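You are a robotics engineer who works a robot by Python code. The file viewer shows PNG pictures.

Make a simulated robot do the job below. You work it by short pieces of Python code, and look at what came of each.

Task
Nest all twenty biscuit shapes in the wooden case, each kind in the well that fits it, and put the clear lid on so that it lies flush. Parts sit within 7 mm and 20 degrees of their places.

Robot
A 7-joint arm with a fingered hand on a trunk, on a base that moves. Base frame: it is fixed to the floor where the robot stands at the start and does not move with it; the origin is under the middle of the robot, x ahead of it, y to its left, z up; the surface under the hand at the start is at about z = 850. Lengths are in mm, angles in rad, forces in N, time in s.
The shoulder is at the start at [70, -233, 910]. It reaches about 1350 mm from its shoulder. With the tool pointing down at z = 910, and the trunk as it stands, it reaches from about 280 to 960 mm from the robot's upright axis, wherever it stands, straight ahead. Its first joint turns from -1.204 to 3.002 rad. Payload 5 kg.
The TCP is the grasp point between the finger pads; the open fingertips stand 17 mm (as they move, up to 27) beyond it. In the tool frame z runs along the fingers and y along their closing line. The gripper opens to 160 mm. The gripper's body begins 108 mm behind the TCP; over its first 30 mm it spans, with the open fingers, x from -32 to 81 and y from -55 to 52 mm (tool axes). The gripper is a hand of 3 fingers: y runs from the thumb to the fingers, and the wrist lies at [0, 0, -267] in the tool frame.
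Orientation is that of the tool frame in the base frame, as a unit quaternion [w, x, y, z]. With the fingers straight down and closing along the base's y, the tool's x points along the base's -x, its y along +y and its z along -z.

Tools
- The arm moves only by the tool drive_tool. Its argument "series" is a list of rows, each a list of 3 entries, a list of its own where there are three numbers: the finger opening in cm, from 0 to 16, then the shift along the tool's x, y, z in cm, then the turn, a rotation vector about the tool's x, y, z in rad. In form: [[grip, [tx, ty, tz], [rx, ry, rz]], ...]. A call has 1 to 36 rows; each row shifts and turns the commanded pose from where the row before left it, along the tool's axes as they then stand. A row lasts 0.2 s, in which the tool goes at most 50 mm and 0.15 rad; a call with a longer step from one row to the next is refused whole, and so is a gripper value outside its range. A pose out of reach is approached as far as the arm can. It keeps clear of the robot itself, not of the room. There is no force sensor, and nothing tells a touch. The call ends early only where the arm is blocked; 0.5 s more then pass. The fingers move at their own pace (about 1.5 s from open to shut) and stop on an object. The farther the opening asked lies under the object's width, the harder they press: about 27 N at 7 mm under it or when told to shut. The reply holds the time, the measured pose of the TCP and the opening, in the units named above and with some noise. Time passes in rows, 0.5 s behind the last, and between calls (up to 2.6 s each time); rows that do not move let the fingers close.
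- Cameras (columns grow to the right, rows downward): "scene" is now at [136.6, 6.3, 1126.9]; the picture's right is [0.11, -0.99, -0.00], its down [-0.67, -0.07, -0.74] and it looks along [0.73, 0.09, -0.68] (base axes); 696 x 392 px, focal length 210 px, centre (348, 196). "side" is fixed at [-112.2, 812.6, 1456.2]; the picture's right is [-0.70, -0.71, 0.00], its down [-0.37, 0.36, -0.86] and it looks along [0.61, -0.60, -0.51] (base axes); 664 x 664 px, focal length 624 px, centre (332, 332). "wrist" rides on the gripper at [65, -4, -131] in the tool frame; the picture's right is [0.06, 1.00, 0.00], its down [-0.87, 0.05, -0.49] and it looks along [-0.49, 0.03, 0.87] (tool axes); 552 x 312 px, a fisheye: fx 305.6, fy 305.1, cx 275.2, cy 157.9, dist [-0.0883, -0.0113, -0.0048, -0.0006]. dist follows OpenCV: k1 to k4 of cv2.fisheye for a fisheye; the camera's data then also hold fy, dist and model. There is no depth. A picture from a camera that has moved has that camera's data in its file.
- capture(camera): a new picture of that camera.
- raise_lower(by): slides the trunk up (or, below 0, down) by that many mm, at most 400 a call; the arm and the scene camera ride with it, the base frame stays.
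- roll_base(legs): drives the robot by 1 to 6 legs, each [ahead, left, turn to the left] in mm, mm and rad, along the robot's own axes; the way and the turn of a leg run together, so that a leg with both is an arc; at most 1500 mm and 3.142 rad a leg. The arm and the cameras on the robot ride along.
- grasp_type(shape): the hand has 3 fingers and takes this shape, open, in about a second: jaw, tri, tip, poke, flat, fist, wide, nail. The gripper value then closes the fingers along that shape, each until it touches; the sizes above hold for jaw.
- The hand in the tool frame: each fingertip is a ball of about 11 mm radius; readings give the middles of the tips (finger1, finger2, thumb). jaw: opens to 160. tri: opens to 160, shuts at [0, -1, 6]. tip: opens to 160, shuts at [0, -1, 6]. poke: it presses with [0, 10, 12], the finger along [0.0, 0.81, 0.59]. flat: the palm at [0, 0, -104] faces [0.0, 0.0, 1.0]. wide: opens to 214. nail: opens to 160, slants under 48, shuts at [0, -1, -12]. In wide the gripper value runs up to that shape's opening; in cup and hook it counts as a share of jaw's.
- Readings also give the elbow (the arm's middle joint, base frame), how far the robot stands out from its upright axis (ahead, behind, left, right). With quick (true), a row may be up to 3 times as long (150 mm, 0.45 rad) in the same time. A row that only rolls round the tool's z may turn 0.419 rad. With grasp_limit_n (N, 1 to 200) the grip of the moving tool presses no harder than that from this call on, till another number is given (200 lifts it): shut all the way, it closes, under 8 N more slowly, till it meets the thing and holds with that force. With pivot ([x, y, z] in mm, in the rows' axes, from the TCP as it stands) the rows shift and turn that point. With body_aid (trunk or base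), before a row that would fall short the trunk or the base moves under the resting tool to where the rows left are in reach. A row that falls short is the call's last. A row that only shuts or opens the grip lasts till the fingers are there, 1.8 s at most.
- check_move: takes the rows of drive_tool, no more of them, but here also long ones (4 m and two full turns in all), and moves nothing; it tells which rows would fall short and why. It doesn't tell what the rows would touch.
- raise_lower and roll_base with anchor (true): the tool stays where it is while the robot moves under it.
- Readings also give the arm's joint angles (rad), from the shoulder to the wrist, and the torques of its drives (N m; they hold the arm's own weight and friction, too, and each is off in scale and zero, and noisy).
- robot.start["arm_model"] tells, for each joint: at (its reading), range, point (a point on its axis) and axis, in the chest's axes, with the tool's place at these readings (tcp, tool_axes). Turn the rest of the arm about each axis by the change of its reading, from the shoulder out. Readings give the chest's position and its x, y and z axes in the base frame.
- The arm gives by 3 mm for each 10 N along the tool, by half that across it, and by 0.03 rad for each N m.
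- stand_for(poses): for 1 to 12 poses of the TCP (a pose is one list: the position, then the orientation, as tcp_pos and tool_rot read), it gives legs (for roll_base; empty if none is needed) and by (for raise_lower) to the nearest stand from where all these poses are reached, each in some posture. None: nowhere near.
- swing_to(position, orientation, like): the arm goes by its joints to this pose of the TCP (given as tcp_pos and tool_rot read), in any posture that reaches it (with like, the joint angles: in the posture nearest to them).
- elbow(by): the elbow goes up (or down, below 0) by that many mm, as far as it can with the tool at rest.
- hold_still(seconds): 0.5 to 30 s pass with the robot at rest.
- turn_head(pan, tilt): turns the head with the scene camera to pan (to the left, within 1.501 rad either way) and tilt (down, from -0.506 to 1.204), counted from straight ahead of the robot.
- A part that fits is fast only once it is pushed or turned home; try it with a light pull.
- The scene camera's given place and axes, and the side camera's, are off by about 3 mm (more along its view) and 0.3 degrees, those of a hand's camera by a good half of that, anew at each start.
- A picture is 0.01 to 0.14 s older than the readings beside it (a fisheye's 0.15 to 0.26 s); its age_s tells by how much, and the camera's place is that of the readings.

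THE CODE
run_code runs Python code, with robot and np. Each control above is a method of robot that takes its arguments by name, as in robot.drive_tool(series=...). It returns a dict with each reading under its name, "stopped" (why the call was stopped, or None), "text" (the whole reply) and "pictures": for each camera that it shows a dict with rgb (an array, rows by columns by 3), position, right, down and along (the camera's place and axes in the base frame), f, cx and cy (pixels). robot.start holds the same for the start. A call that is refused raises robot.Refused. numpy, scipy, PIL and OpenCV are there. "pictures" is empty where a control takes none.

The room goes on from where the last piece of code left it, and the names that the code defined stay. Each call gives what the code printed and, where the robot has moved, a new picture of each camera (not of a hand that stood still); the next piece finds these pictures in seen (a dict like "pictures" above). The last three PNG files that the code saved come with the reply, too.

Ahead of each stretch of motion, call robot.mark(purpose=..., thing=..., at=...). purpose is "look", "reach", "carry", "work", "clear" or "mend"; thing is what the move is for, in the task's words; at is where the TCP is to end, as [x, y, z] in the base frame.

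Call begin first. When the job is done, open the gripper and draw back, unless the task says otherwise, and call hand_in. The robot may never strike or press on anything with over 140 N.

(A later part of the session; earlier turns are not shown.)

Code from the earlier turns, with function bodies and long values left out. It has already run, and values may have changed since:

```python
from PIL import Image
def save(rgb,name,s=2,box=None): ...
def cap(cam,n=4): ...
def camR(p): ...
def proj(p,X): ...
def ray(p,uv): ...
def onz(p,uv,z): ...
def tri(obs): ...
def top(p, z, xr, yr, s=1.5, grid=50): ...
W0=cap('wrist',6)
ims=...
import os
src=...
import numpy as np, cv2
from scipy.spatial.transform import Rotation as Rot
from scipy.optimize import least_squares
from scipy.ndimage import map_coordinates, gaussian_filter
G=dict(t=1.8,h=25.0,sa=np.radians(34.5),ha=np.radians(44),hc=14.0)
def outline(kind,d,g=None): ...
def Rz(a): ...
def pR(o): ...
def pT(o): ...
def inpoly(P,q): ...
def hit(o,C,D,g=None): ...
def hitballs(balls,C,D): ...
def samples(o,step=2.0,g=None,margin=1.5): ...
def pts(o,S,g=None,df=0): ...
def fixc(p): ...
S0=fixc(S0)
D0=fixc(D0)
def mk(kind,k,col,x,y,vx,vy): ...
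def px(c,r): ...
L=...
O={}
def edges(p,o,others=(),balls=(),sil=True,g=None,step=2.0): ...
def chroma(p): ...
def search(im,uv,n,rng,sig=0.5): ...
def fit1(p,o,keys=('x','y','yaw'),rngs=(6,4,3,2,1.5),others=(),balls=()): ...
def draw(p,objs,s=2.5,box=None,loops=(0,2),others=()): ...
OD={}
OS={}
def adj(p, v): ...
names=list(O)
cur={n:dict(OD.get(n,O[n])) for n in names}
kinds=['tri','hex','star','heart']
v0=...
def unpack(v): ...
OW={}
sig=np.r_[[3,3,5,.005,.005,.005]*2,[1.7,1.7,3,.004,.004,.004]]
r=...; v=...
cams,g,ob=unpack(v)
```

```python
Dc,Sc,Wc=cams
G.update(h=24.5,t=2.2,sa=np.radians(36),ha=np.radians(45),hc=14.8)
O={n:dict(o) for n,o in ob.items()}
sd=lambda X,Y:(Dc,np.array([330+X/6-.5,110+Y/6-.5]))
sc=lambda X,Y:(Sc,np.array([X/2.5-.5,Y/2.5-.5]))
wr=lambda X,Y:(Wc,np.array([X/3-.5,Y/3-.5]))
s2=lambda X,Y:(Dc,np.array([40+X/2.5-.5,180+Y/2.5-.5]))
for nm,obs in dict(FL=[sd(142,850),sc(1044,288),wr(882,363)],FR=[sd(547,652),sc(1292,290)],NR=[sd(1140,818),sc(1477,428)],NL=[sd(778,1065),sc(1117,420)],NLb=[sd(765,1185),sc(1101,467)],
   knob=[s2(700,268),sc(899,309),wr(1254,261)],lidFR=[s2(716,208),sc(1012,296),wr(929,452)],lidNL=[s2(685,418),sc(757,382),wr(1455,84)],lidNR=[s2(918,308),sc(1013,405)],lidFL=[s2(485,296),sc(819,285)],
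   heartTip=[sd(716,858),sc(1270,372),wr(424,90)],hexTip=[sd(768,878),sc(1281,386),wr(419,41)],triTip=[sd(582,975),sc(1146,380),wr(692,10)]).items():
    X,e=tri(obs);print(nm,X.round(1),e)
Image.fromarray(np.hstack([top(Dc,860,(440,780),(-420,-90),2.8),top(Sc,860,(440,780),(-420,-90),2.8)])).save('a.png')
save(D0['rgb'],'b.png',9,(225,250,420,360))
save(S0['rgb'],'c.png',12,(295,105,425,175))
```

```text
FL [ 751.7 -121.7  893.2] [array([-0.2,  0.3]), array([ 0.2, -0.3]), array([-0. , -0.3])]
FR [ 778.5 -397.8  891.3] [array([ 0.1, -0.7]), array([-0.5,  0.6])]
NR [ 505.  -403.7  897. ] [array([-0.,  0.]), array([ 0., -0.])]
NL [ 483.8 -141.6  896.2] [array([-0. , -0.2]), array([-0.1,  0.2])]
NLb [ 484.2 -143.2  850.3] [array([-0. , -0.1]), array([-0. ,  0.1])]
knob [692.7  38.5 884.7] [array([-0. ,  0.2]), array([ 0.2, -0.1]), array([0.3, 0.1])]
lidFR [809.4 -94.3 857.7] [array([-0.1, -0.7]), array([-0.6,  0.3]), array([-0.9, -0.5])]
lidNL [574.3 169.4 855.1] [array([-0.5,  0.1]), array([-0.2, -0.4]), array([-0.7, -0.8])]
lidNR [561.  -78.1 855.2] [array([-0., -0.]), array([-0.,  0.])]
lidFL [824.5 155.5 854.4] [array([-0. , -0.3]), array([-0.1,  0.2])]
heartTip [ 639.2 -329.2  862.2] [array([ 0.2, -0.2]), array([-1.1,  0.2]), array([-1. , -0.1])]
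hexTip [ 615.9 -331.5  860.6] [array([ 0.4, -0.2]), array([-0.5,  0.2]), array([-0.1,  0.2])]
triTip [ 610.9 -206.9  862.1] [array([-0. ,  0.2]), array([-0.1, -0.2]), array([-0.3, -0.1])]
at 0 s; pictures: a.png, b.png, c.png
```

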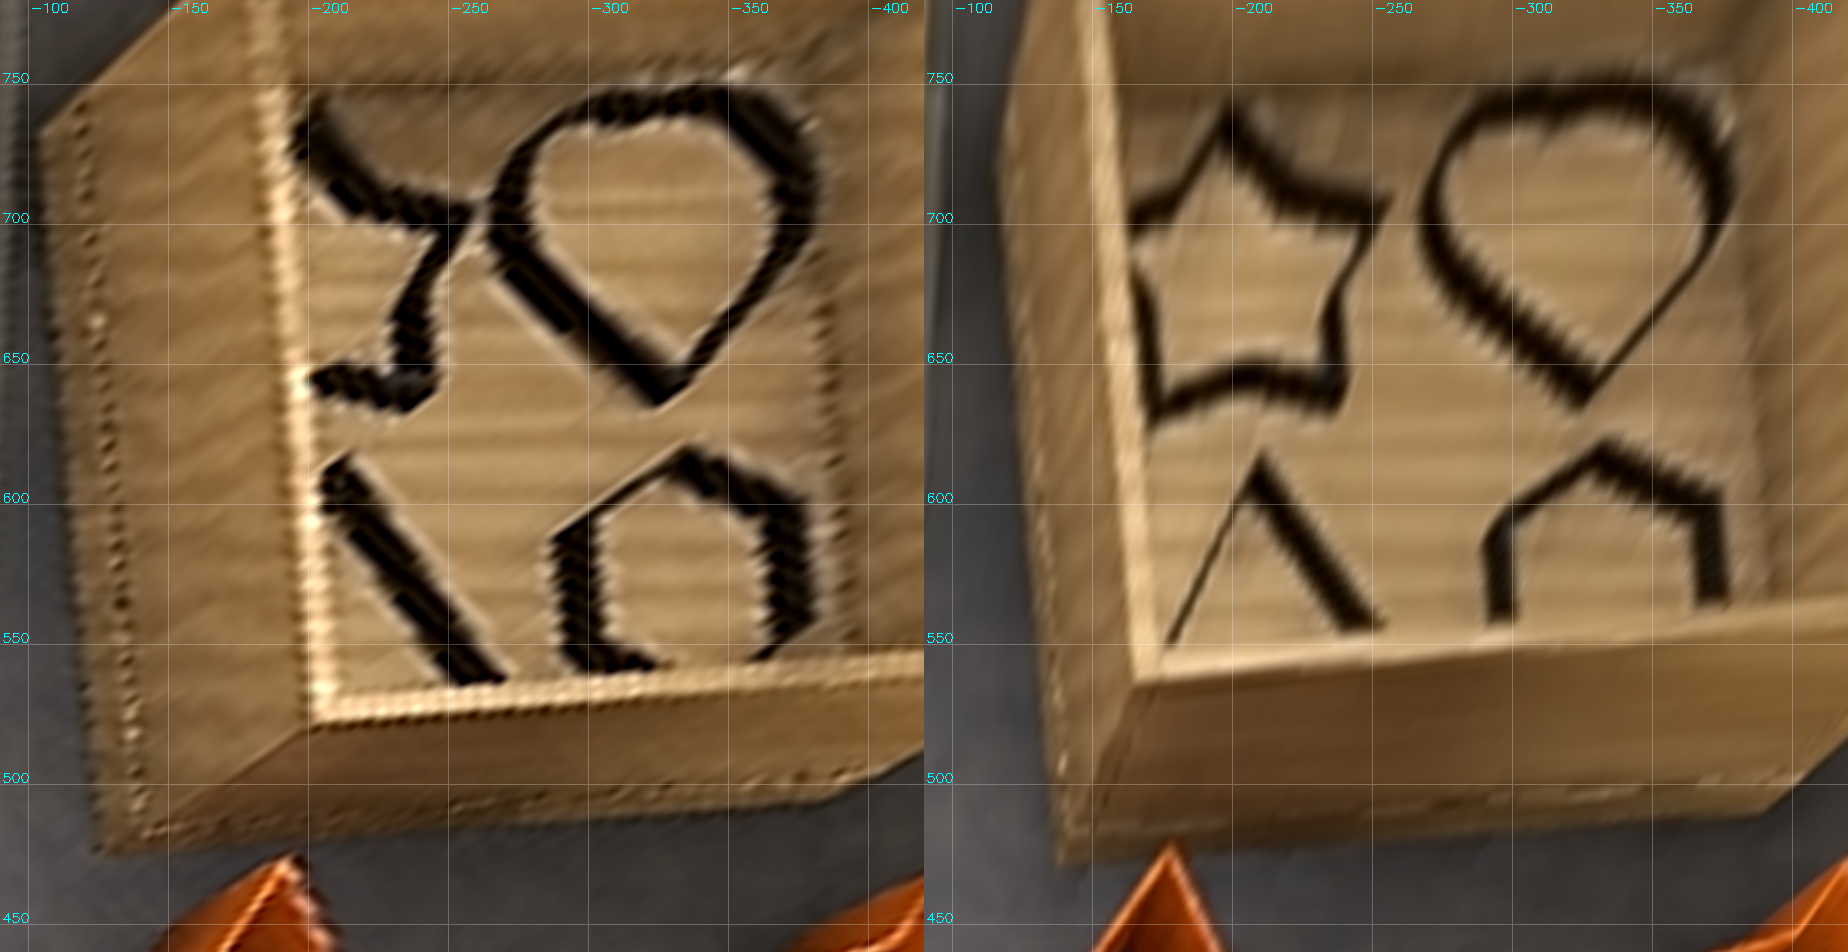

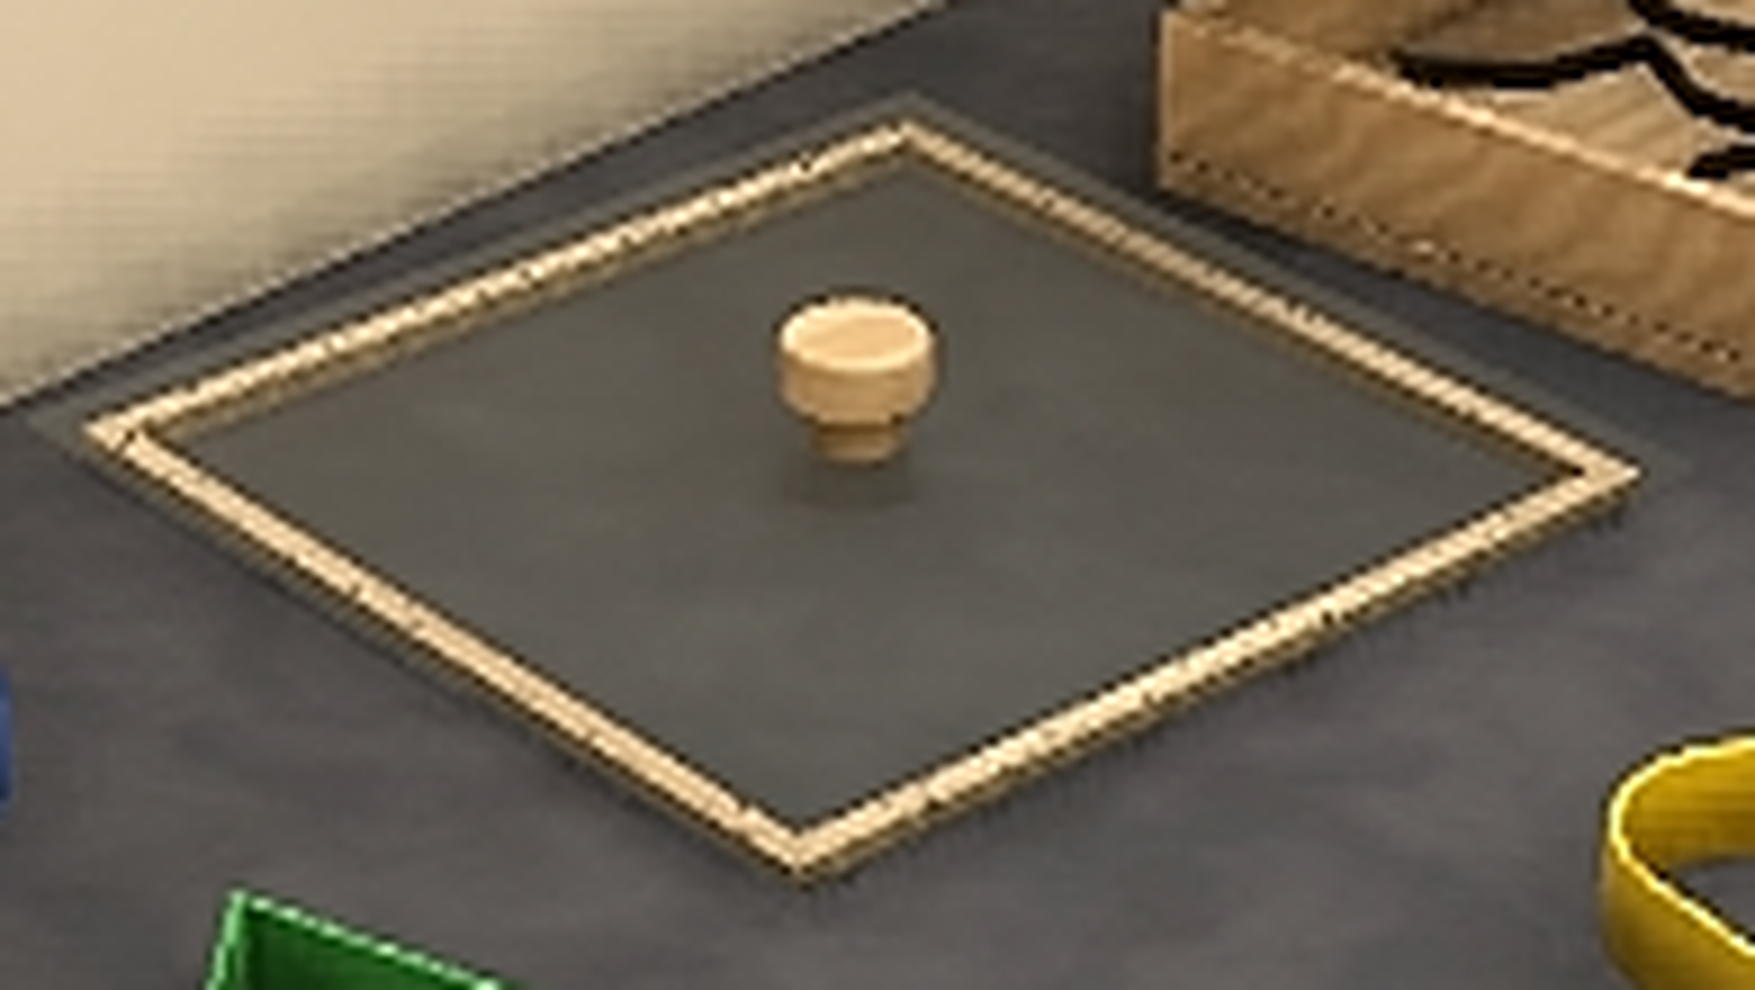

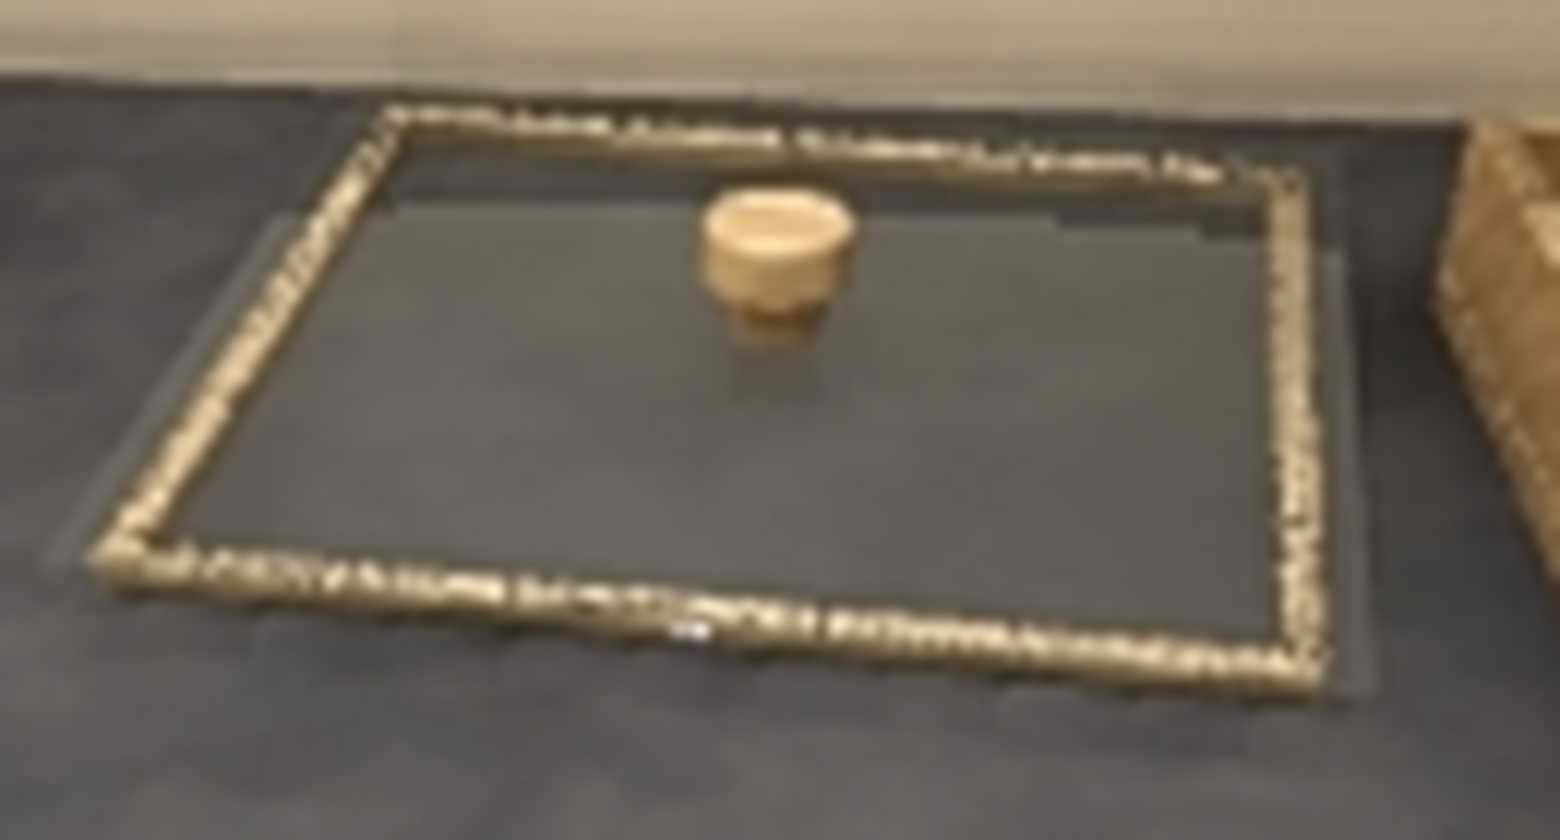

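```python
def dark(p):
    if 'drk' not in p: p['drk']=-np.asarray(p['rgb'],float)[...,0]
    return p['drk']
cy=np.radians(4.6)
case=dict(kind='sq',x=629.,y=-266.,z=850.5,yaw=cy,d=134.,t=8.,h=45.)
Wl={'star':dict(kind='star',x=679.,y=-199.,z=856.,yaw=cy,d=34.,t=2.,h=7.),'heart':dict(kind='heart',x=699.,y=-321.,z=856.,yaw=cy+np.pi,d=38.,t=2.,h=7.),
    'hex':dict(kind='hex',x=571.,y=-333.,z=856.,yaw=cy,d=39.,t=2.,h=7.),'tri':dict(kind='tri',x=551.,y=-211.,z=856.,yaw=cy,d=32.,t=2.,h=7.)}
wn=list(Wl)
def unp(v):
    return {n:{**Wl[n],'x':v[4+3*i],'y':v[5+3*i],'d':v[6+3*i],'yaw':v[0]+(np.pi if n=='heart' else 0),'z':v[1],'h':v[2],'t':v[3]} for i,n in enumerate(wn)}
v=np.r_[cy,856,7,2,np.ravel([[Wl[n]['x'],Wl[n]['y'],Wl[n]['d']] for n in wn])]
def edges_thin(p,o,others=(),balls=()):
    S=samples(o,2.0);X=pts(o,S);C=p['position'];V=X-C;dist=np.linalg.norm(V,axis=1);D=V/dist[:,None]
    uv=proj(p,X);tg=proj(p,pts(o,S,None,0.01))-uv;tg/=np.linalg.norm(tg,axis=1,keepdims=True)+1e-12;n=np.c_[tg[:,1],-tg[:,0]]
    H,W=p['rgb'].shape[:2]
    ok=(uv[:,0]>4)&(uv[:,0]<W-5)&(uv[:,1]>4)&(uv[:,1]<H-5)&(hit(o,C,D)>dist-0.3)
    hs={e:np.isfinite(hit(o,C,ray(p,uv+e*n))) for e in(-2,-.2,.2,2)}
    for e in(-2.5,0,2.5):
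        De=ray(p,uv+e*n)
        for q in others: ok&=hit(q,C,De)>dist-0.3
        if len(balls): ok&=~np.isfinite(hitballs(balls,C,De))
    s1=hs[-.2]&~hs[.2]&~hs[2]; s2=hs[.2]&~hs[-.2]&~hs[-2]
    n=np.where(s2[:,None],-n,n); ok&=s1|s2
    return tuple(a[ok] for a in S),uv[ok],n[ok]
for rng in(3,3,2,1.5,1.5):
    ww=unp(v);M=[]
    for p in(Dc,Sc,Wc):
        for n in wn:
            S,uv,nn=edges_thin(p,ww[n],[case])
            if len(uv)<4: continue
            m,b=search(dark(p),uv,nn,rng);k=b>10;M.append((p,n,tuple(a[k] for a in S),m[k],nn[k]))
    def f(v):
        ww=unp(v); return np.r_[np.concatenate([((proj(p,pts(ww[n],S))-m)*nn).sum(1) for p,n,S,m,nn in M]),(v[15]-v[6]+2.2)*2]
    r=least_squares(f,v,loss='soft_l1',f_scale=.5,x_scale='jac');v=r.x
print(np.degrees(v[0]),v[1:].round(1),np.median(abs(r.fun)))
Wl=unp(v)
Image.fromarray(draw(Wc,list(Wl.values())+[case],6,(60,0,320,140),loops=(0,1,2,3))).save('a.png')
Image.fromarray(draw(Dc,list(Wl.values())+[case],9,(345,210,530,315),loops=(0,1,2,3))).save('b.png')
Image.fromarray(draw(Sc,list(Wl.values())+[case],9,(405,105,600,200),loops=(0,1,2,3))).save('c.png')
```

```text
4.720845837504382 [ 857.1    5.8    3.2  680.1 -201.6   34.6  701.2 -323.6   38.9  573.1
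 -333.9   39.2  550.5 -212.3   32.4] 0.15983001260396368
at 0 s; pictures: a.png, b.png, c.png
```

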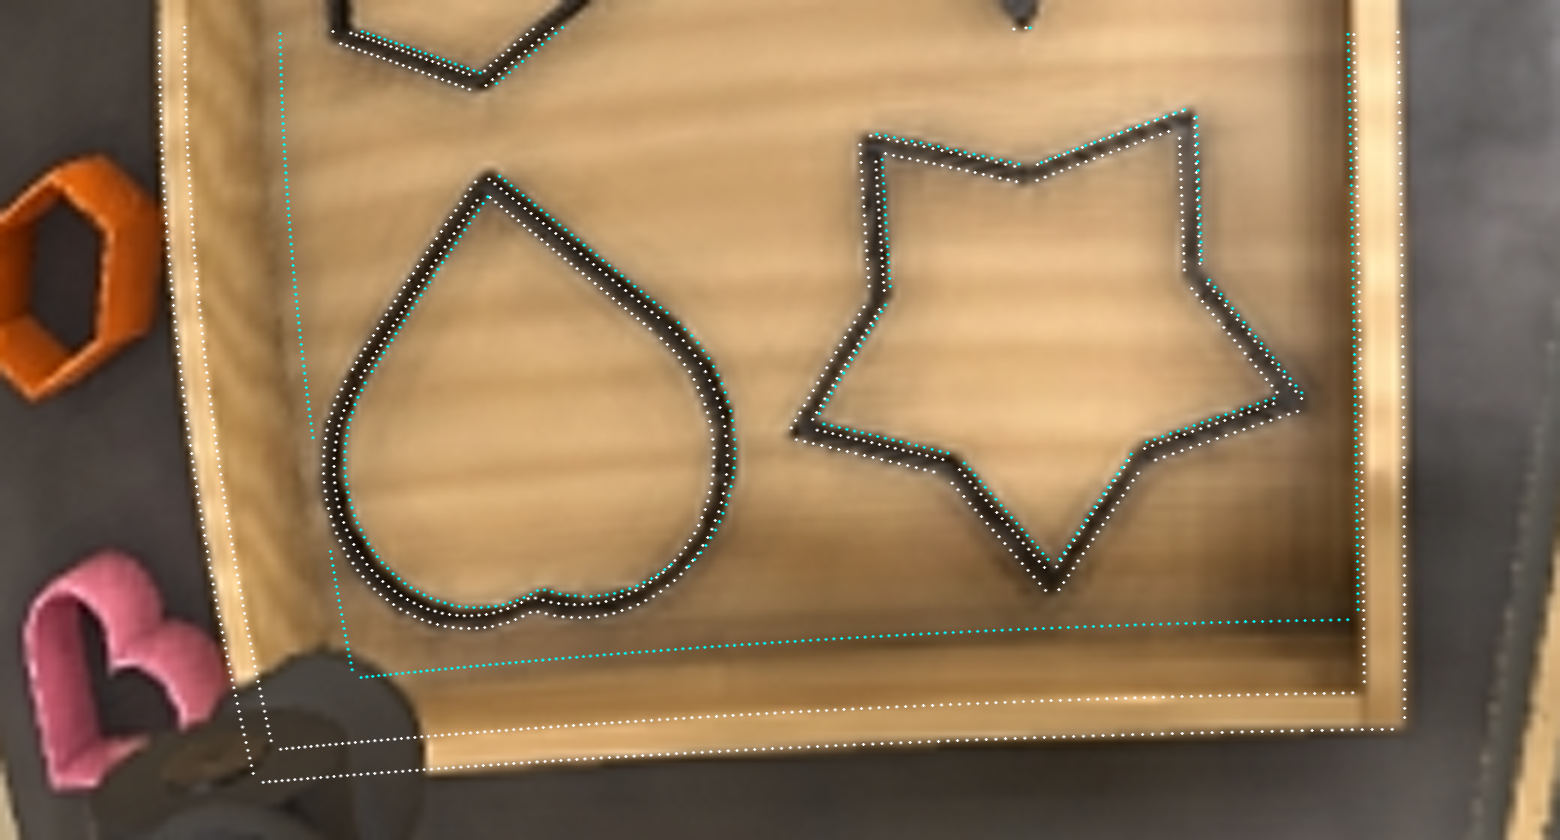

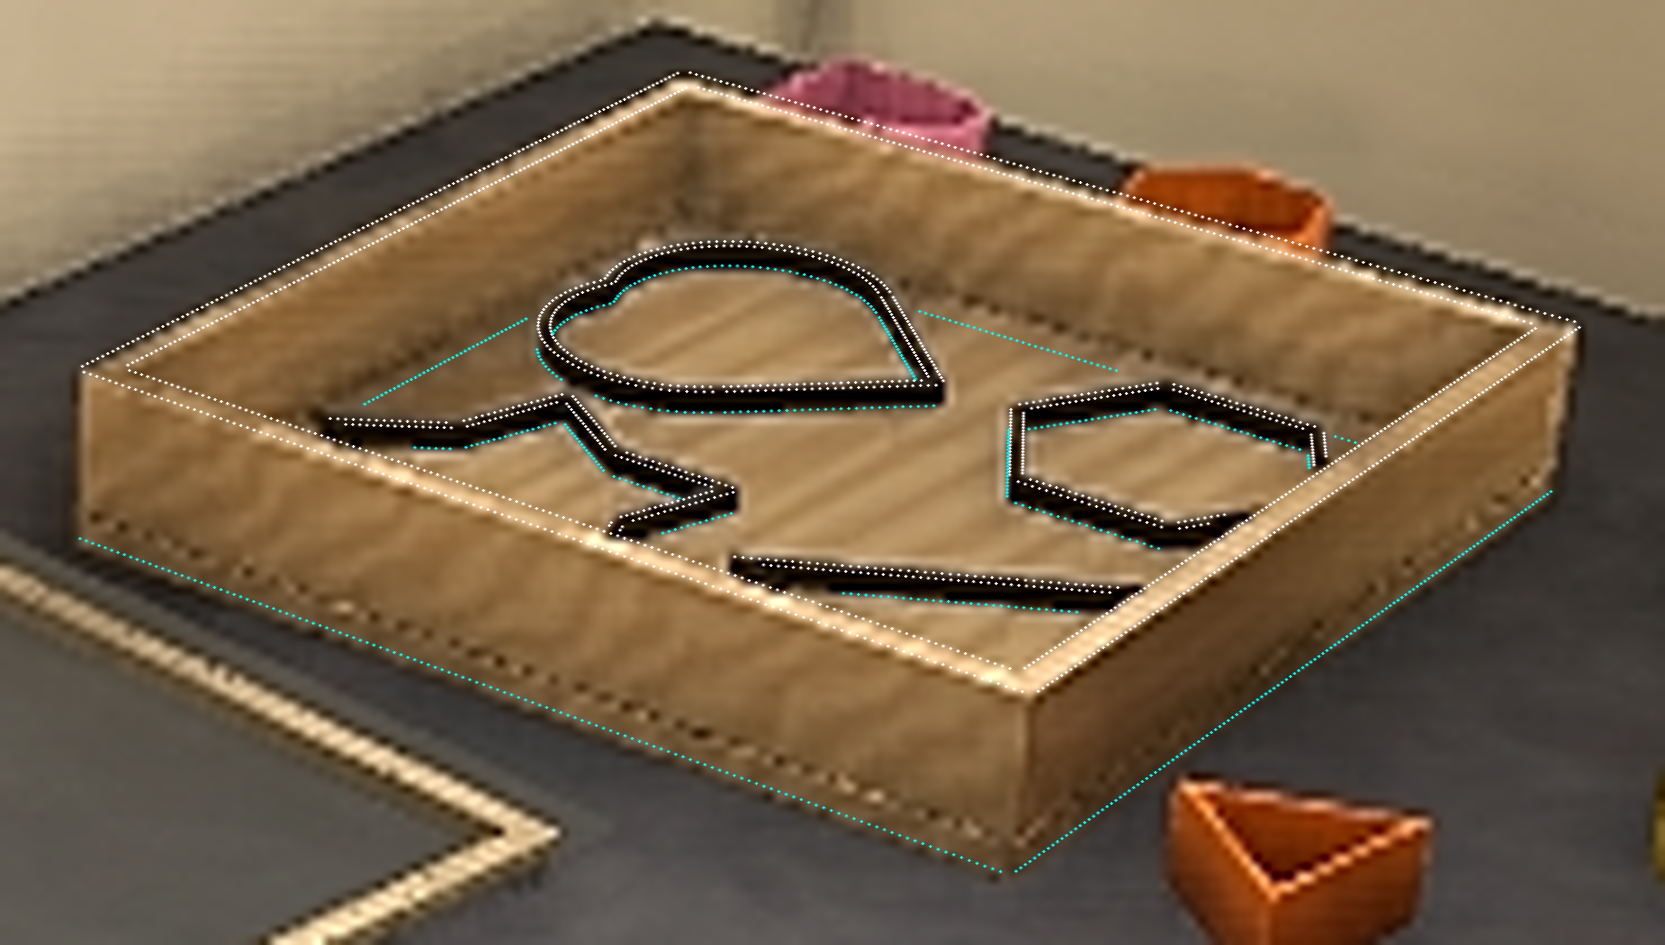

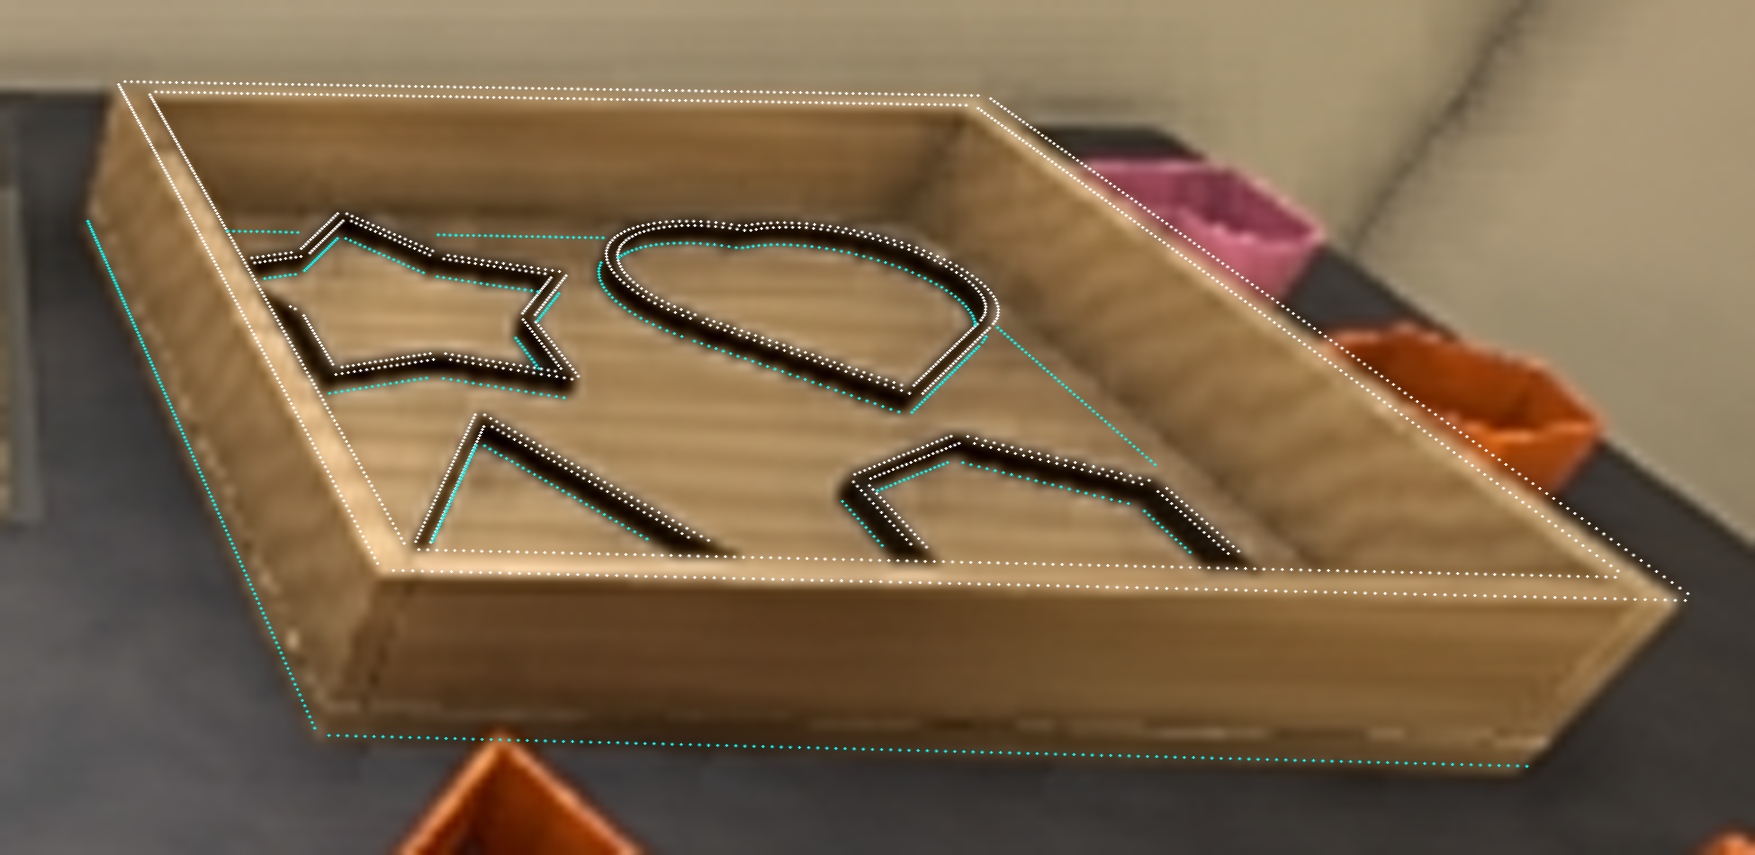

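```python
def segd(P,q):
    A=P;E=np.roll(P,-1,0)-P;t=np.clip(((q-A)*E).sum(1)/(E*E).sum(1),0,1)
    d=np.linalg.norm(A+t[:,None]*E-q,axis=1).min()
    return -d if inpoly(P,q[None])[0] else d
def wpoly(o,d=None): return outline(o['kind'],d or o['d'])@Rz(o['yaw'])[:2,:2].T+[o['x'],o['y']]
def grasp(o,phi,c0=(0,0)):
    # local frame: closing direction phi (thumb->fingers), line through c0
    P=outline(o['kind'],o['d']-.2);u=np.array([np.cos(phi),np.sin(phi)]);w=np.array([-u[1],u[0]]);c0=np.array(c0,float);S=[]
    for sg,l in((1,15),(1,-15),(-1,0)):
        s=90.
        while True:
            d=segd(P,c0+w*l+sg*u*s)-11
            if d<.02 or s<0: break
            s-=d
        S.append(s)
    sf=(S[0]+S[1])/2;mid=c0+u*(sf-S[2])/2
    return dict(phi=phi,c=mid,gap=sf+S[2]-22,u=u,w=w)
def cands(o):
    k=o['kind'];out=[]
    if k=='hex': out=[('flat',grasp(o,np.pi/6+i*np.pi/3)) for i in range(6)]
    if k=='tri': out=[('v',grasp(o,i*2*np.pi/3)) for i in range(3)]+[('tv',grasp(o,np.pi+i*2*np.pi/3)) for i in range(3)]
    if k=='star': out=[('v',grasp(o,i*2*np.pi/5)) for i in range(5)]
    if k=='heart': out=[('v',grasp(o,0)),('A',grasp(o,-np.pi/4,(-6,14.8))),('B',grasp(o,np.pi/4,(-6,-14.8)))]
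    return out
def balls2(o,g,extra):
    R=Rz(o['yaw'])[:2,:2];s=g['gap']/2+11+extra
    return np.array([g['c']+g['u']*s+15*g['w'],g['c']+g['u']*s-15*g['w'],g['c']-g['u']*s])@R.T+[o['x'],o['y']]
case.update(x=629.1,y=-266.8,yaw=np.radians(4.7),d=133.7,h=44.5)
def target(n,sym=0):
    o=O[n];w=Wl[o['kind']];return {**o,'x':w['x'],'y':w['y'],'yaw':w['yaw'],'z':856.5}
for n in sorted(O):
    o=O[n];t=target(n);s=n+': '
    for nm,g in cands(o):
        bp=balls2(o,g,7);cp=min([segd(wpoly(q),b)-11 for m,q in O.items() if m!=n for b in bp]+[segd(wpoly(case),b)-11 for b in bp])
        bt=balls2(t,g,3);cw=min(-segd(wpoly(case,125.7),b)-11 for b in bt);cn=min(segd(wpoly(target(k+'4')),b)-11 for k in kinds if k!=o['kind'] for b in bt)
        s+=f"\n    {nm} phi{np.degrees(g['phi']):.0f} gap{g['gap']:.0f} pick{cp:.0f} wall{cw:.1f} nb{cn:.0f} yawPick{(np.degrees(o['yaw']+g['phi'])-90+180)%360-180:.0f} yawPlace{(np.degrees(t['yaw']+g['phi'])-90+180)%360-180:.0f}" if o['k'] in(0,3,4) else ''
    if o['k'] in(0,3,4):print(s)
# room corner
a=onz(Dc,[444,0],0);ds=ray(Dc,[439,130.])[:2];dc=ray(Sc,[600.,74.])[:2]
t=np.linalg.solve(np.c_[ds,-dc],Sc['position'][:2]-Dc['position'][:2]);print('room corner',Dc['position'][:2]+t[0]*ds)
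```

```text
heart0: 
    v phi0 gap43 pick28 wall13.6 nb42 yawPick-134 yawPlace95
    A phi-45 gap57 pick6 wall14.9 nb37 yawPick-179 yawPlace50
    B phi45 gap57 pick23 wall19.0 nb33 yawPick-89 yawPlace140
heart3: 
    v phi0 gap74 pick50 wall0.4 nb26 yawPick-49 yawPlace95
    A phi-45 gap81 pick14 wall6.5 nb32 yawPick-94 yawPlace50
    B phi45 gap81 pick22 wall10.5 nb32 yawPick-4 yawPlace140
heart4: 
    v phi0 gap83 pick91 wall-3.7 nb21 yawPick34 yawPlace95
    A phi-45 gap89 pick59 wall3.6 nb31 yawPick-11 yawPlace50
    B phi45 gap89 pick112 wall7.7 nb31 yawPick79 yawPlace140
hex0: 
    flat phi30 gap36 pick23 wall25.2 nb26 yawPick-74 yawPlace-55
    flat phi90 gap36 pick29 wall19.9 nb39 yawPick-14 yawPlace5
    flat phi150 gap36 pick21 wall18.4 nb35 yawPick46 yawPlace65
    flat phi210 gap36 pick18 wall18.4 nb36 yawPick106 yawPlace125
    flat phi270 gap36 pick33 wall20.8 nb46 yawPick166 yawPlace-175
    flat phi330 gap36 pick34 wall23.6 nb26 yawPick-134 yawPlace-115
hex3: 
    flat phi30 gap61 pick38 wall14.8 nb16 yawPick-144 yawPlace-55
    flat phi90 gap61 pick48 wall8.0 nb28 yawPick-84 yawPlace5
    flat phi150 gap61 pick34 wall7.3 nb29 yawPick-24 yawPlace65
    flat phi210 gap61 pick41 wall7.3 nb29 yawPick36 yawPlace125
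    flat phi270 gap61 pick62 wall8.0 nb35 yawPick96 yawPlace-175
    flat phi330 gap61 pick37 wall14.8 nb16 yawPick156 yawPlace-115
hex4: 
    flat phi30 gap69 pick31 wall11.4 nb14 yawPick-41 yawPlace-55
    flat phi90 gap69 pick18 wall4.0 nb24 yawPick19 yawPlace5
    flat phi150 gap69 pick46 wall3.9 nb27 yawPick79 yawPlace65
    flat phi210 gap69 pick17 wall3.9 nb28 yawPick139 yawPlace125
    flat phi270 gap69 pick9 wall4.0 nb32 yawPick-161 yawPlace-175
    flat phi330 gap69 pick53 wall11.4 nb14 yawPick-101 yawPlace-115
star0: 
    v phi0 gap26 pick45 wall33.8 nb34 yawPick-92 yawPlace-85
    v phi72 gap26 pick30 wall25.7 nb40 yawPick-20 yawPlace-13
    v phi144 gap26 pick43 wall27.2 nb35 yawPick52 yawPlace59
    v phi216 gap26 pick34 wall34.9 nb35 yawPick124 yawPlace131
    v phi288 gap26 pick28 wall26.1 nb39 yawPick-164 yawPlace-157
star3: 
    v phi0 gap59 pick27 wall13.5 nb22 yawPick-100 yawPlace-85
    v phi72 gap59 pick47 wall6.4 nb30 yawPick-28 yawPlace-13
    v phi144 gap59 pick31 wall15.3 nb22 yawPick44 yawPlace59
    v phi216 gap59 pick20 wall24.8 nb21 yawPick116 yawPlace131
    v phi288 gap59 pick41 wall14.2 nb18 yawPick-172 yawPlace-157
star4: 
    v phi0 gap70 pick42 wall6.7 nb18 yawPick-163 yawPlace-85
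    v phi72 gap70 pick32 wall-0.0 nb27 yawPick-91 yawPlace-13
    v phi144 gap70 pick45 wall11.3 nb19 yawPick-19 yawPlace59
    v phi216 gap70 pick36 wall21.4 nb19 yawPick53 yawPlace131
    v phi288 gap70 pick46 wall10.2 nb12 yawPick125 yawPlace-157
tri0: 
    v phi0 gap20 pick11 wall15.2 nb57 yawPick72 yawPlace-85
    v phi120 gap20 pick22 wall16.7 nb55 yawPick-168 yawPlace35
    v phi240 gap20 pick15 wall16.7 nb50 yawPick-48 yawPlace155
    tv phi180 gap35 pick12 wall15.2 nb47 yawPick-108 yawPlace95
    tv phi300 gap35 pick41 wall21.7 nb48 yawPick12 yawPlace-145
    tv phi420 gap35 pick31 wall22.2 nb46 yawPick132 yawPlace-25
tri3: 
    v phi0 gap56 pick37 wall3.3 nb34 yawPick-162 yawPlace-85
    v phi120 gap56 pick42 wall4.7 nb45 yawPick-42 yawPlace35
    v phi240 gap56 pick29 wall4.8 nb30 yawPick78 yawPlace155
    tv phi180 gap71 pick36 wall3.2 nb24 yawPick18 yawPlace95
    tv phi300 gap71 pick59 wall1.0 nb37 yawPick138 yawPlace-145
    tv phi420 gap71 pick30 wall10.3 nb31 yawPick-102 yawPlace-25
tri4: 
    v phi0 gap68 pick61 wall-0.7 nb26 yawPick-107 yawPlace-85
    v phi120 gap68 pick19 wall-0.5 nb41 yawPick13 yawPlace35
    v phi240 gap68 pick49 wall0.8 nb23 yawPick133 yawPlace155
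    tv phi180 gap83 pick54 wall-0.7 nb17 yawPick73 yawPlace95
    tv phi300 gap83 pick5 wall-5.9 nb34 yawPick-167 yawPlace-145
    tv phi420 gap83 pick43 wall6.3 nb28 yawPick-47 yawPlace-25
room corner [ 940.67983348 -670.04285357]
at 0 s; pictures: none, as the robot has not moved
```

```python
Rdown=np.diag([-1.,1,-1])
def Rt(yaw): return Rz(yaw)@Rdown
def q2R(q): return Rot.from_quat([q[1],q[2],q[3],q[0]]).as_matrix()
def R2q(R): q=Rot.from_matrix(R).as_quat();return [float(q[3]),float(q[0]),float(q[1]),float(q[2])]
def mkrows(p,R,poses):
    rows=[]
    for g,p2,R2 in poses:
        rows.append([round(float(g)/10,3),[round(float(a),4) for a in R.T@(np.array(p2)-p)/10],[round(float(a),5) for a in Rot.from_matrix(R.T@R2).as_rotvec()]]);p,R=np.array(p2,float),R2
    return rows
st=robot.start
p0=np.array(st['tcp_pos']);R0=q2R(st['tool_rot'])
for n in ['star2','tri0','heart3','star1','tri2','heart2','hex4','tri3','hex3','heart0']:
    o=O[n]
    r=robot.check_move(series=mkrows(p0,R0,[(100,[o['x'],o['y'],960],Rt(0)),(100,[o['x'],o['y'],875],Rt(0))]))
    print(n,r['text'])
print(r)
print(robot.stand_for(poses=[[O[n]['x'],O[n]['y'],875]+R2q(Rt(0)) for n in ['star2','tri0','heart3','star1','tri2','heart2','hex4','tri3','hex3','heart0','star4','heart1']]))
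```

```text
star2 would fall short: row 1, 2 (row 1: the arm would meet the robot's body; short by 233.0 mm and 0.0 rad; no clear posture reaches the last pose from here; it does with the base 71.0 mm ahead and 71.0 to the left and the trunk moved by 150.0; it does with the tool turned by [0.524, 0.0, 0.0] rad about the base axes; with body_aid the robot looks for a place from which the rows are in reach)
fingertips at the last pose, as now bent (base frame): [[745.0, 567.0, 868.0], [775.0, 567.0, 868.0], [760.0, 385.0, 870.0]]
tri0 would fall short: row 1, 2 (row 1: the arm would meet the robot's body; short by 199.0 mm and 0.0 rad; no clear posture reaches the last pose from here; it does with the base 0.0 mm ahead and 100.0 to the left; it does with the tool turned by [0.262, 0.0, 0.0] rad about the base axes; with body_aid the robot looks for a place from which the rows are in reach)
fingertips at the last pose, as now bent (base frame): [[657.0, 577.0, 867.0], [687.0, 577.0, 867.0], [672.0, 395.0, 870.0]]
heart3 would fall short: row 1, 2 (row 1: the arm would meet the robot's body; short by 211.0 mm and 0.0 rad; no clear posture reaches the last pose from here; it does with the base 0.0 mm ahead and 100.0 to the left and the trunk moved by 150.0; it does with the tool turned by [0.262, 0.0, 0.0] rad about the base axes; with body_aid the robot looks for a place from which the rows are in reach)
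fingertips at the last pose, as now bent (base frame): [[526.0, 630.0, 867.0], [556.0, 630.0, 867.0], [540.0, 448.0, 870.0]]
star1 would fall short: row 1, 2 (row 1: the arm would meet the robot's body; short by 211.0 mm and 0.0 rad; no clear posture reaches the last pose from here; it does with the base 0.0 mm ahead and 200.0 to the left; it does with the tool turned by [0.367, 0.367, 0.0] rad about the base axes; with body_aid the robot looks for a place from which the rows are in reach)
fingertips at the last pose, as now bent (base frame): [[416.0, 651.0, 867.0], [446.0, 651.0, 867.0], [431.0, 469.0, 870.0]]
tri2 would fall short: row 1, 2 (row 1: the arm would meet the robot's body; short by 195.0 mm and 0.0 rad; no clear posture reaches the last pose from here; it does with the base 0.0 mm ahead and 200.0 to the left; it does with the tool turned by [0.367, 0.367, 0.0] rad about the base axes; with body_aid the robot looks for a place from which the rows are in reach)
fingertips at the last pose, as now bent (base frame): [[316.0, 643.0, 867.0], [346.0, 643.0, 867.0], [331.0, 461.0, 870.0]]
heart2 would fall short: row 1 (row 1: the arm would meet the robot's body; short by 12.0 mm and 0.0 rad; another posture of the arm reaches the last pose; with body_aid the robot looks for a place from which the rows are in reach)
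fingertips at the last pose, as now bent (base frame): [[721.0, 383.0, 868.0], [751.0, 383.0, 868.0], [735.0, 201.0, 870.0]]
hex4 would fall short: row 1, 2 (row 1: the arm would meet the robot's body; short by 72.0 mm and 0.0 rad; another posture of the arm reaches the last pose; with body_aid the robot looks for a place from which the rows are in reach)
fingertips at the last pose, as now bent (base frame): [[550.0, 504.0, 868.0], [580.0, 504.0, 868.0], [564.0, 322.0, 870.0]]
tri3 would fall short: row 2 (row 2: joint 4 at its end (1 is at the shoulder); short by 62.0 mm and 0.0 rad; the last pose is in reach with the trunk moved by -100.0 mm; with body_aid the robot looks for a place from which the rows are in reach)
fingertips at the last pose, as now bent (base frame): [[319.0, -33.0, 869.0], [349.0, -33.0, 869.0], [334.0, -215.0, 871.0]]
hex3 would fall short: row 2 (row 2: joint 1, 4 at its end (1 is at the shoulder); short by 60.0 mm and 0.0 rad; the last pose is in reach with the trunk moved by -100.0 mm; with body_aid the robot looks for a place from which the rows are in reach)
fingertips at the last pose, as now bent (base frame): [[340.0, -178.0, 869.0], [370.0, -178.0, 869.0], [355.0, -360.0, 871.0]]
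heart0 every row is in reach
fingertips at the last pose, as now bent (base frame): [[743.0, -367.0, 869.0], [773.0, -367.0, 869.0], [758.0, -549.0, 872.0]]
{'stopped': None, 'text': 'every row is in reach\nfingertips at the last pose, as now bent (base frame): [[743.0, -367.0, 869.0], [773.0, -367.0, 869.0], [758.0, -549.0, 872.0]]', 'every row is in reach': '', 'fingertips at the last pose, as now bent (base frame)': [[743.0, -367.0, 869.0], [773.0, -367.0, 869.0], [758.0, -549.0, 872.0]], 'pictures': {}}
{'stopped': None, 'text': 'legs: [[0.0, 225.0, 0.0]]\nby: -100.0', 'legs': [[0.0, 225.0, 0.0]], 'by': -100.0, 'pictures': {}}
at 0 s; pictures: scene, wrist, side
```

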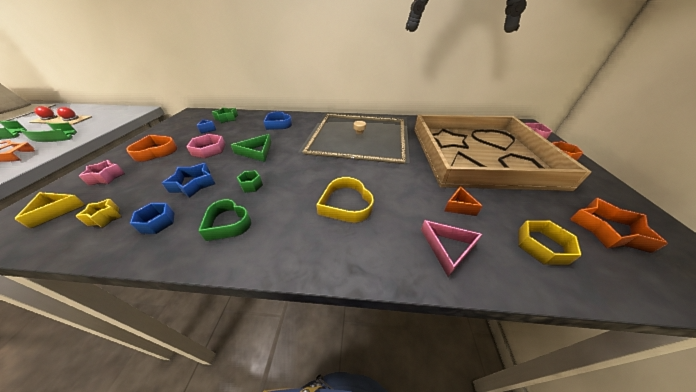

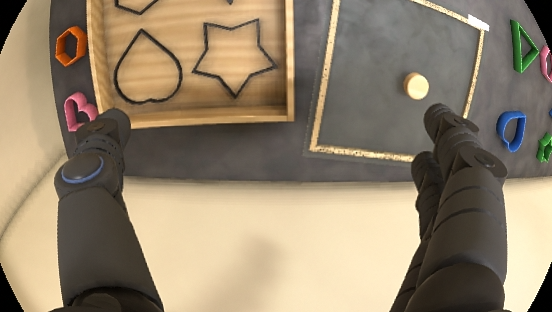

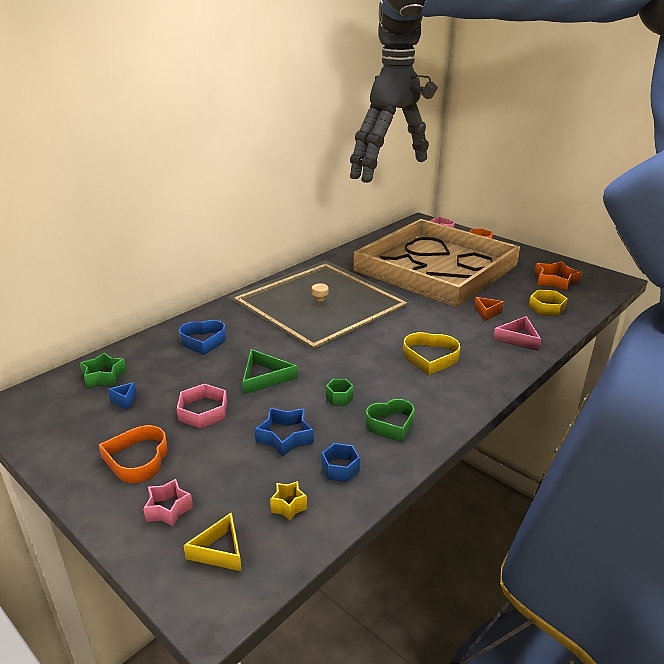

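```python
import time
AM=robot.start['arm_model'];QA=np.array(AM['at']);AX=np.array(AM['axis']);AX/=np.linalg.norm(AX,axis=1,keepdims=True);PT=np.array(AM['point']);RG=np.array(AM['range'])
TA=np.array(AM['tool_axes']).T;U,_,V=np.linalg.svd(TA);TA=U@V
def rod(a,t):
    K=np.array([[0,-a[2],a[1]],[a[2],0,-a[0]],[-a[1],a[0],0]]);return np.eye(3)+np.sin(t)*K+(1-np.cos(t))*K@K
def fk(q):
    R=np.eye(3);t=np.zeros(3);ax=[];pt=[]
    for i in range(7):
        ax.append(R@AX[i]);pt.append(R@PT[i]+t)
        Ri=rod(AX[i],q[i]-QA[i]);t=t+R@(PT[i]-Ri@PT[i]);R=R@Ri
    return R@np.array(AM['tcp'])+t,R@TA,np.array(ax),np.array(pt)
def rel(X,stand):
    dx,dy,hd,dz=stand;return Rz(-hd)@(np.array(X,float)-[dx,dy,0])-[0,0,dz]
def test(n,stand,yaw=0):
    o=O[n];t=target(n);hd=stand[2]
    ps=[([o['x'],o['y'],950],yaw),([o['x'],o['y'],875],yaw),([o['x'],o['y'],950],yaw),([t['x'],t['y'],950],0),([t['x'],t['y'],880],0)]
    return robot.check_move(series=mkrows(p0,R0,[(100,rel(X,stand),Rt(y-hd)) for X,y in ps]))['text'].split('\n')[0]
t0=time.time()
for stand in [(0,300,0,-100),(0,300,0,0),(0,300,0,150),(0,300,0,300)]:
    print(stand)
    for n in ['star2','star1','tri2','tri3','heart4','heart0']:
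        print('   ',n,test(n,stand)[:130])
print(time.time()-t0)
```

```text
(0, 300, 0, -100)
    star2 would fall short: row 4, 5 (row 4: joint 3, 5 at its end (1 is at the shoulder); short by 136.0 mm and 0.0 rad; another posture of
    star1 would fall short: row 4, 5 (row 4: joint 3, 5 at its end (1 is at the shoulder); short by 138.0 mm and 0.0 rad; another posture of
    tri2 would fall short: row 4, 5 (row 4: joint 1, 5 at its end (1 is at the shoulder); short by 294.0 mm and 0.0 rad; another posture of
    tri3 would fall short: row 1, 2, 3, 4, 5 (row 1: joint 1, 5 at its end (1 is at the shoulder); short by 276.0 mm and 0.0 rad; another p
    heart4 would fall short: row 1, 2, 3, 4, 5 (row 1: joint 1, 5 at its end (1 is at the shoulder); short by 86.0 mm and 0.0 rad; another po
    heart0 would fall short: row 1, 2, 3, 4, 5 (row 1: joint 3, 5 at its end (1 is at the shoulder); short by 442.0 mm and 0.017 rad; another
(0, 300, 0, 0)
    star2 would fall short: row 4, 5 (row 4: joint 3, 5 at its end (1 is at the shoulder); short by 38.0 mm and 0.017 rad; another posture o
    star1 would fall short: row 4, 5 (row 4: joint 3, 5 at its end (1 is at the shoulder); short by 49.0 mm and 0.0 rad; another posture of 
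    tri2 would fall short: row 4, 5 (row 4: joint 1, 5 at its end (1 is at the shoulder); short by 159.0 mm and 0.0 rad; another posture of
    tri3 would fall short: row 1, 2, 3, 4, 5 (row 1: joint 1, 5 at its end (1 is at the shoulder); short by 233.0 mm and 0.0 rad; another p
    heart4 would fall short: row 4, 5 (row 4: joint 1, 5 at its end (1 is at the shoulder); short by 381.0 mm and 0.0 rad; another posture of
    heart0 would fall short: row 1, 2, 3, 4, 5 (row 1: joint 3, 5 at its end (1 is at the shoulder); short by 401.0 mm and 0.0 rad; another p
(0, 300, 0, 150)
    star2 every row is in reach
    star1 every row is in reach
    tri2 would fall short: row 4, 5 (row 4: joint 3, 5 at its end (1 is at the shoulder); short by 54.0 mm and 0.0 rad; another posture of 
    tri3 would fall short: row 1, 2, 3, 4, 5 (row 1: joint 1, 5 at its end (1 is at the shoulder); short by 141.0 mm and 0.0 rad; another p
    heart4 would fall short: row 1, 2, 3, 4 (row 1: joint 1, 4 at its end (1 is at the shoulder); short by 37.0 mm and 0.0 rad; another postu
    heart0 would fall short: row 1, 2, 3, 4 (row 1: joint 3, 5 at its end (1 is at the shoulder); short by 295.0 mm and 0.0 rad; another post
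(0, 300, 0, 300)
    star2 every row is in reach
    star1 every row is in reach
    tri2 would fall short: row 4, 5 (row 4: joint 4 at its end (1 is at the shoulder); short by 541.0 mm and 0.0 rad; another posture of th
    tri3 would fall short: row 1, 2, 3, 4 (row 1: joint 1, 3, 4 at its end (1 is at the shoulder); short by 191.0 mm and 0.0 rad; another p
    heart4 would fall short: row 1, 2, 3, 4 (row 1: joint 3, 4 at its end (1 is at the shoulder); short by 111.0 mm and 0.0 rad; another post
    heart0 every row is in reach
16.045505046844482
at 0 s; pictures: scene, wrist, side
```

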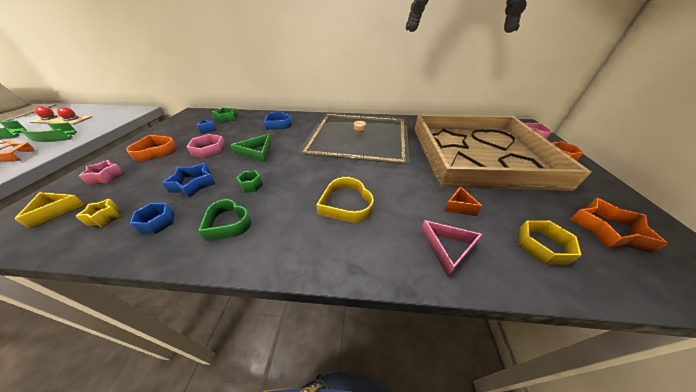

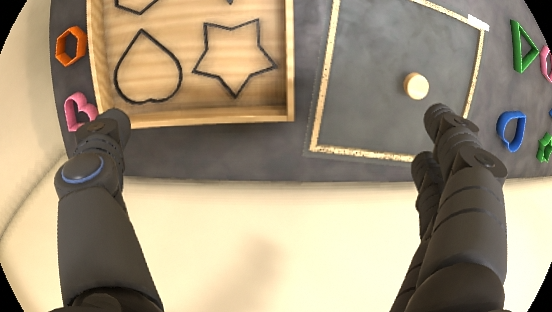

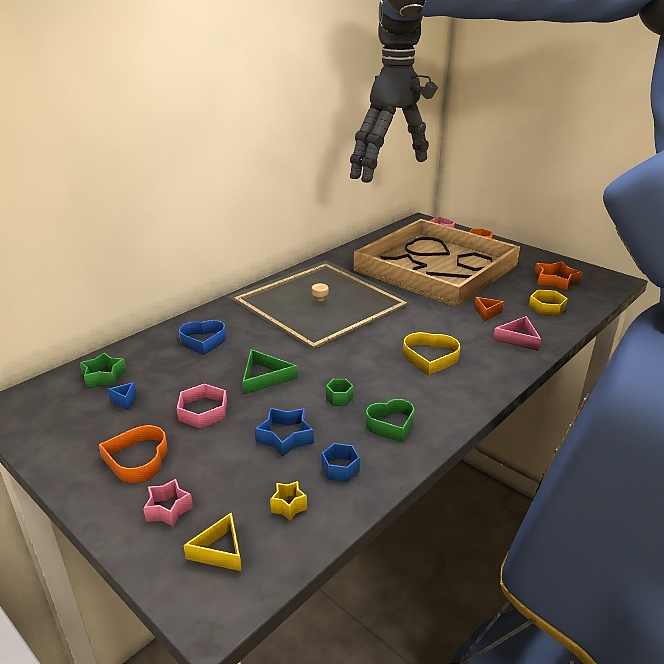

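```python
def fkb(Q):
    N=len(Q);R=np.tile(np.eye(3),(N,1,1));t=np.zeros((N,3));ax=[];pt=[]
    for i in range(7):
        a=AX[i];ax.append(R@a);pt.append(R@PT[i]+t);K=np.array([[0,-a[2],a[1]],[a[2],0,-a[0]],[-a[1],a[0],0]]);th=(Q[:,i]-QA[i])[:,None,None]
        Ri=np.eye(3)+np.sin(th)*K+(1-np.cos(th))*(K@K);t=t+np.einsum('nij,nj->ni',R,PT[i]-Ri@PT[i]);R=R@Ri
    return R@np.array(AM['tcp'])+t,R@TA,np.stack(ax,1),np.stack(pt,1)
rng_=np.random.default_rng(0)
def iks(X,N=300,Q=None,iters=40):
    # tool down, any yaw; X in chest frame
    if Q is None: Q=rng_.uniform(RG[:,0],RG[:,1],(N,7));Q[:,6]=0
    for it in range(iters):
        p,R,ax,pt=fkb(Q);z=R[:,:,2]
        e=np.c_[(X-p)/400,np.array([0,0,-1.])-z]
        J=np.concatenate([np.cross(ax,p[:,None]-pt)/400,np.cross(ax,z[:,None])],2).transpose(0,2,1)[:,:,:6]
        dq=np.einsum('nji,nj->ni',J,np.linalg.solve(J@J.transpose(0,2,1)+1e-3*np.eye(6),e[...,None])[...,0])
        dq/=np.maximum(1,abs(dq).max(1,keepdims=True)/.5)
        Q[:,:6]=np.clip(Q[:,:6]+dq,RG[:6,0],RG[:6,1])
    p,R,ax,pt=fkb(Q);ok=(np.linalg.norm(X-p,axis=1)<1)&(R[:,2,2]<-.9999)
    return Q[ok],pt[ok],R[ok]
import matplotlib;matplotlib.use('Agg');import matplotlib.pyplot as plt
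fig,A=plt.subplots(5,6,figsize=(19,15))
Ps=[(760,476),(331,552),(412,40),(335,-124),(600,-266),(759,-457)]
for i,dz in enumerate((-200,0,200,400,600)):
    for j,(x,y) in enumerate(Ps):
        Q,pt,R=iks(np.array([x,y-270,900-910-dz]))
        if len(Q):
            mg=np.minimum(Q-RG[:,0],RG[:,1]-Q)[:,:6].min(1)
            A[i,j].scatter(pt[:,3,1],pt[:,3,2],c=mg,vmin=0,vmax=.6,cmap='jet',s=10)
        A[i,j].set_title(f'{x},{y} dz{dz}');A[i,j].set_xlim(400,-850);A[i,j].set_ylim(-600,600);A[i,j].grid()
plt.tight_layout();plt.savefig('a.png',dpi=85)
```

```text
Traceback (most recent call last):
  File "code11", line 21, in <module>
    import matplotlib;matplotlib.use('Agg');import matplotlib.pyplot as plt
    ^^^^^^^^^^^^^^^^^
ModuleNotFoundError: No module named 'matplotlib'
at 0 s; pictures: none, as the robot has not moved
```

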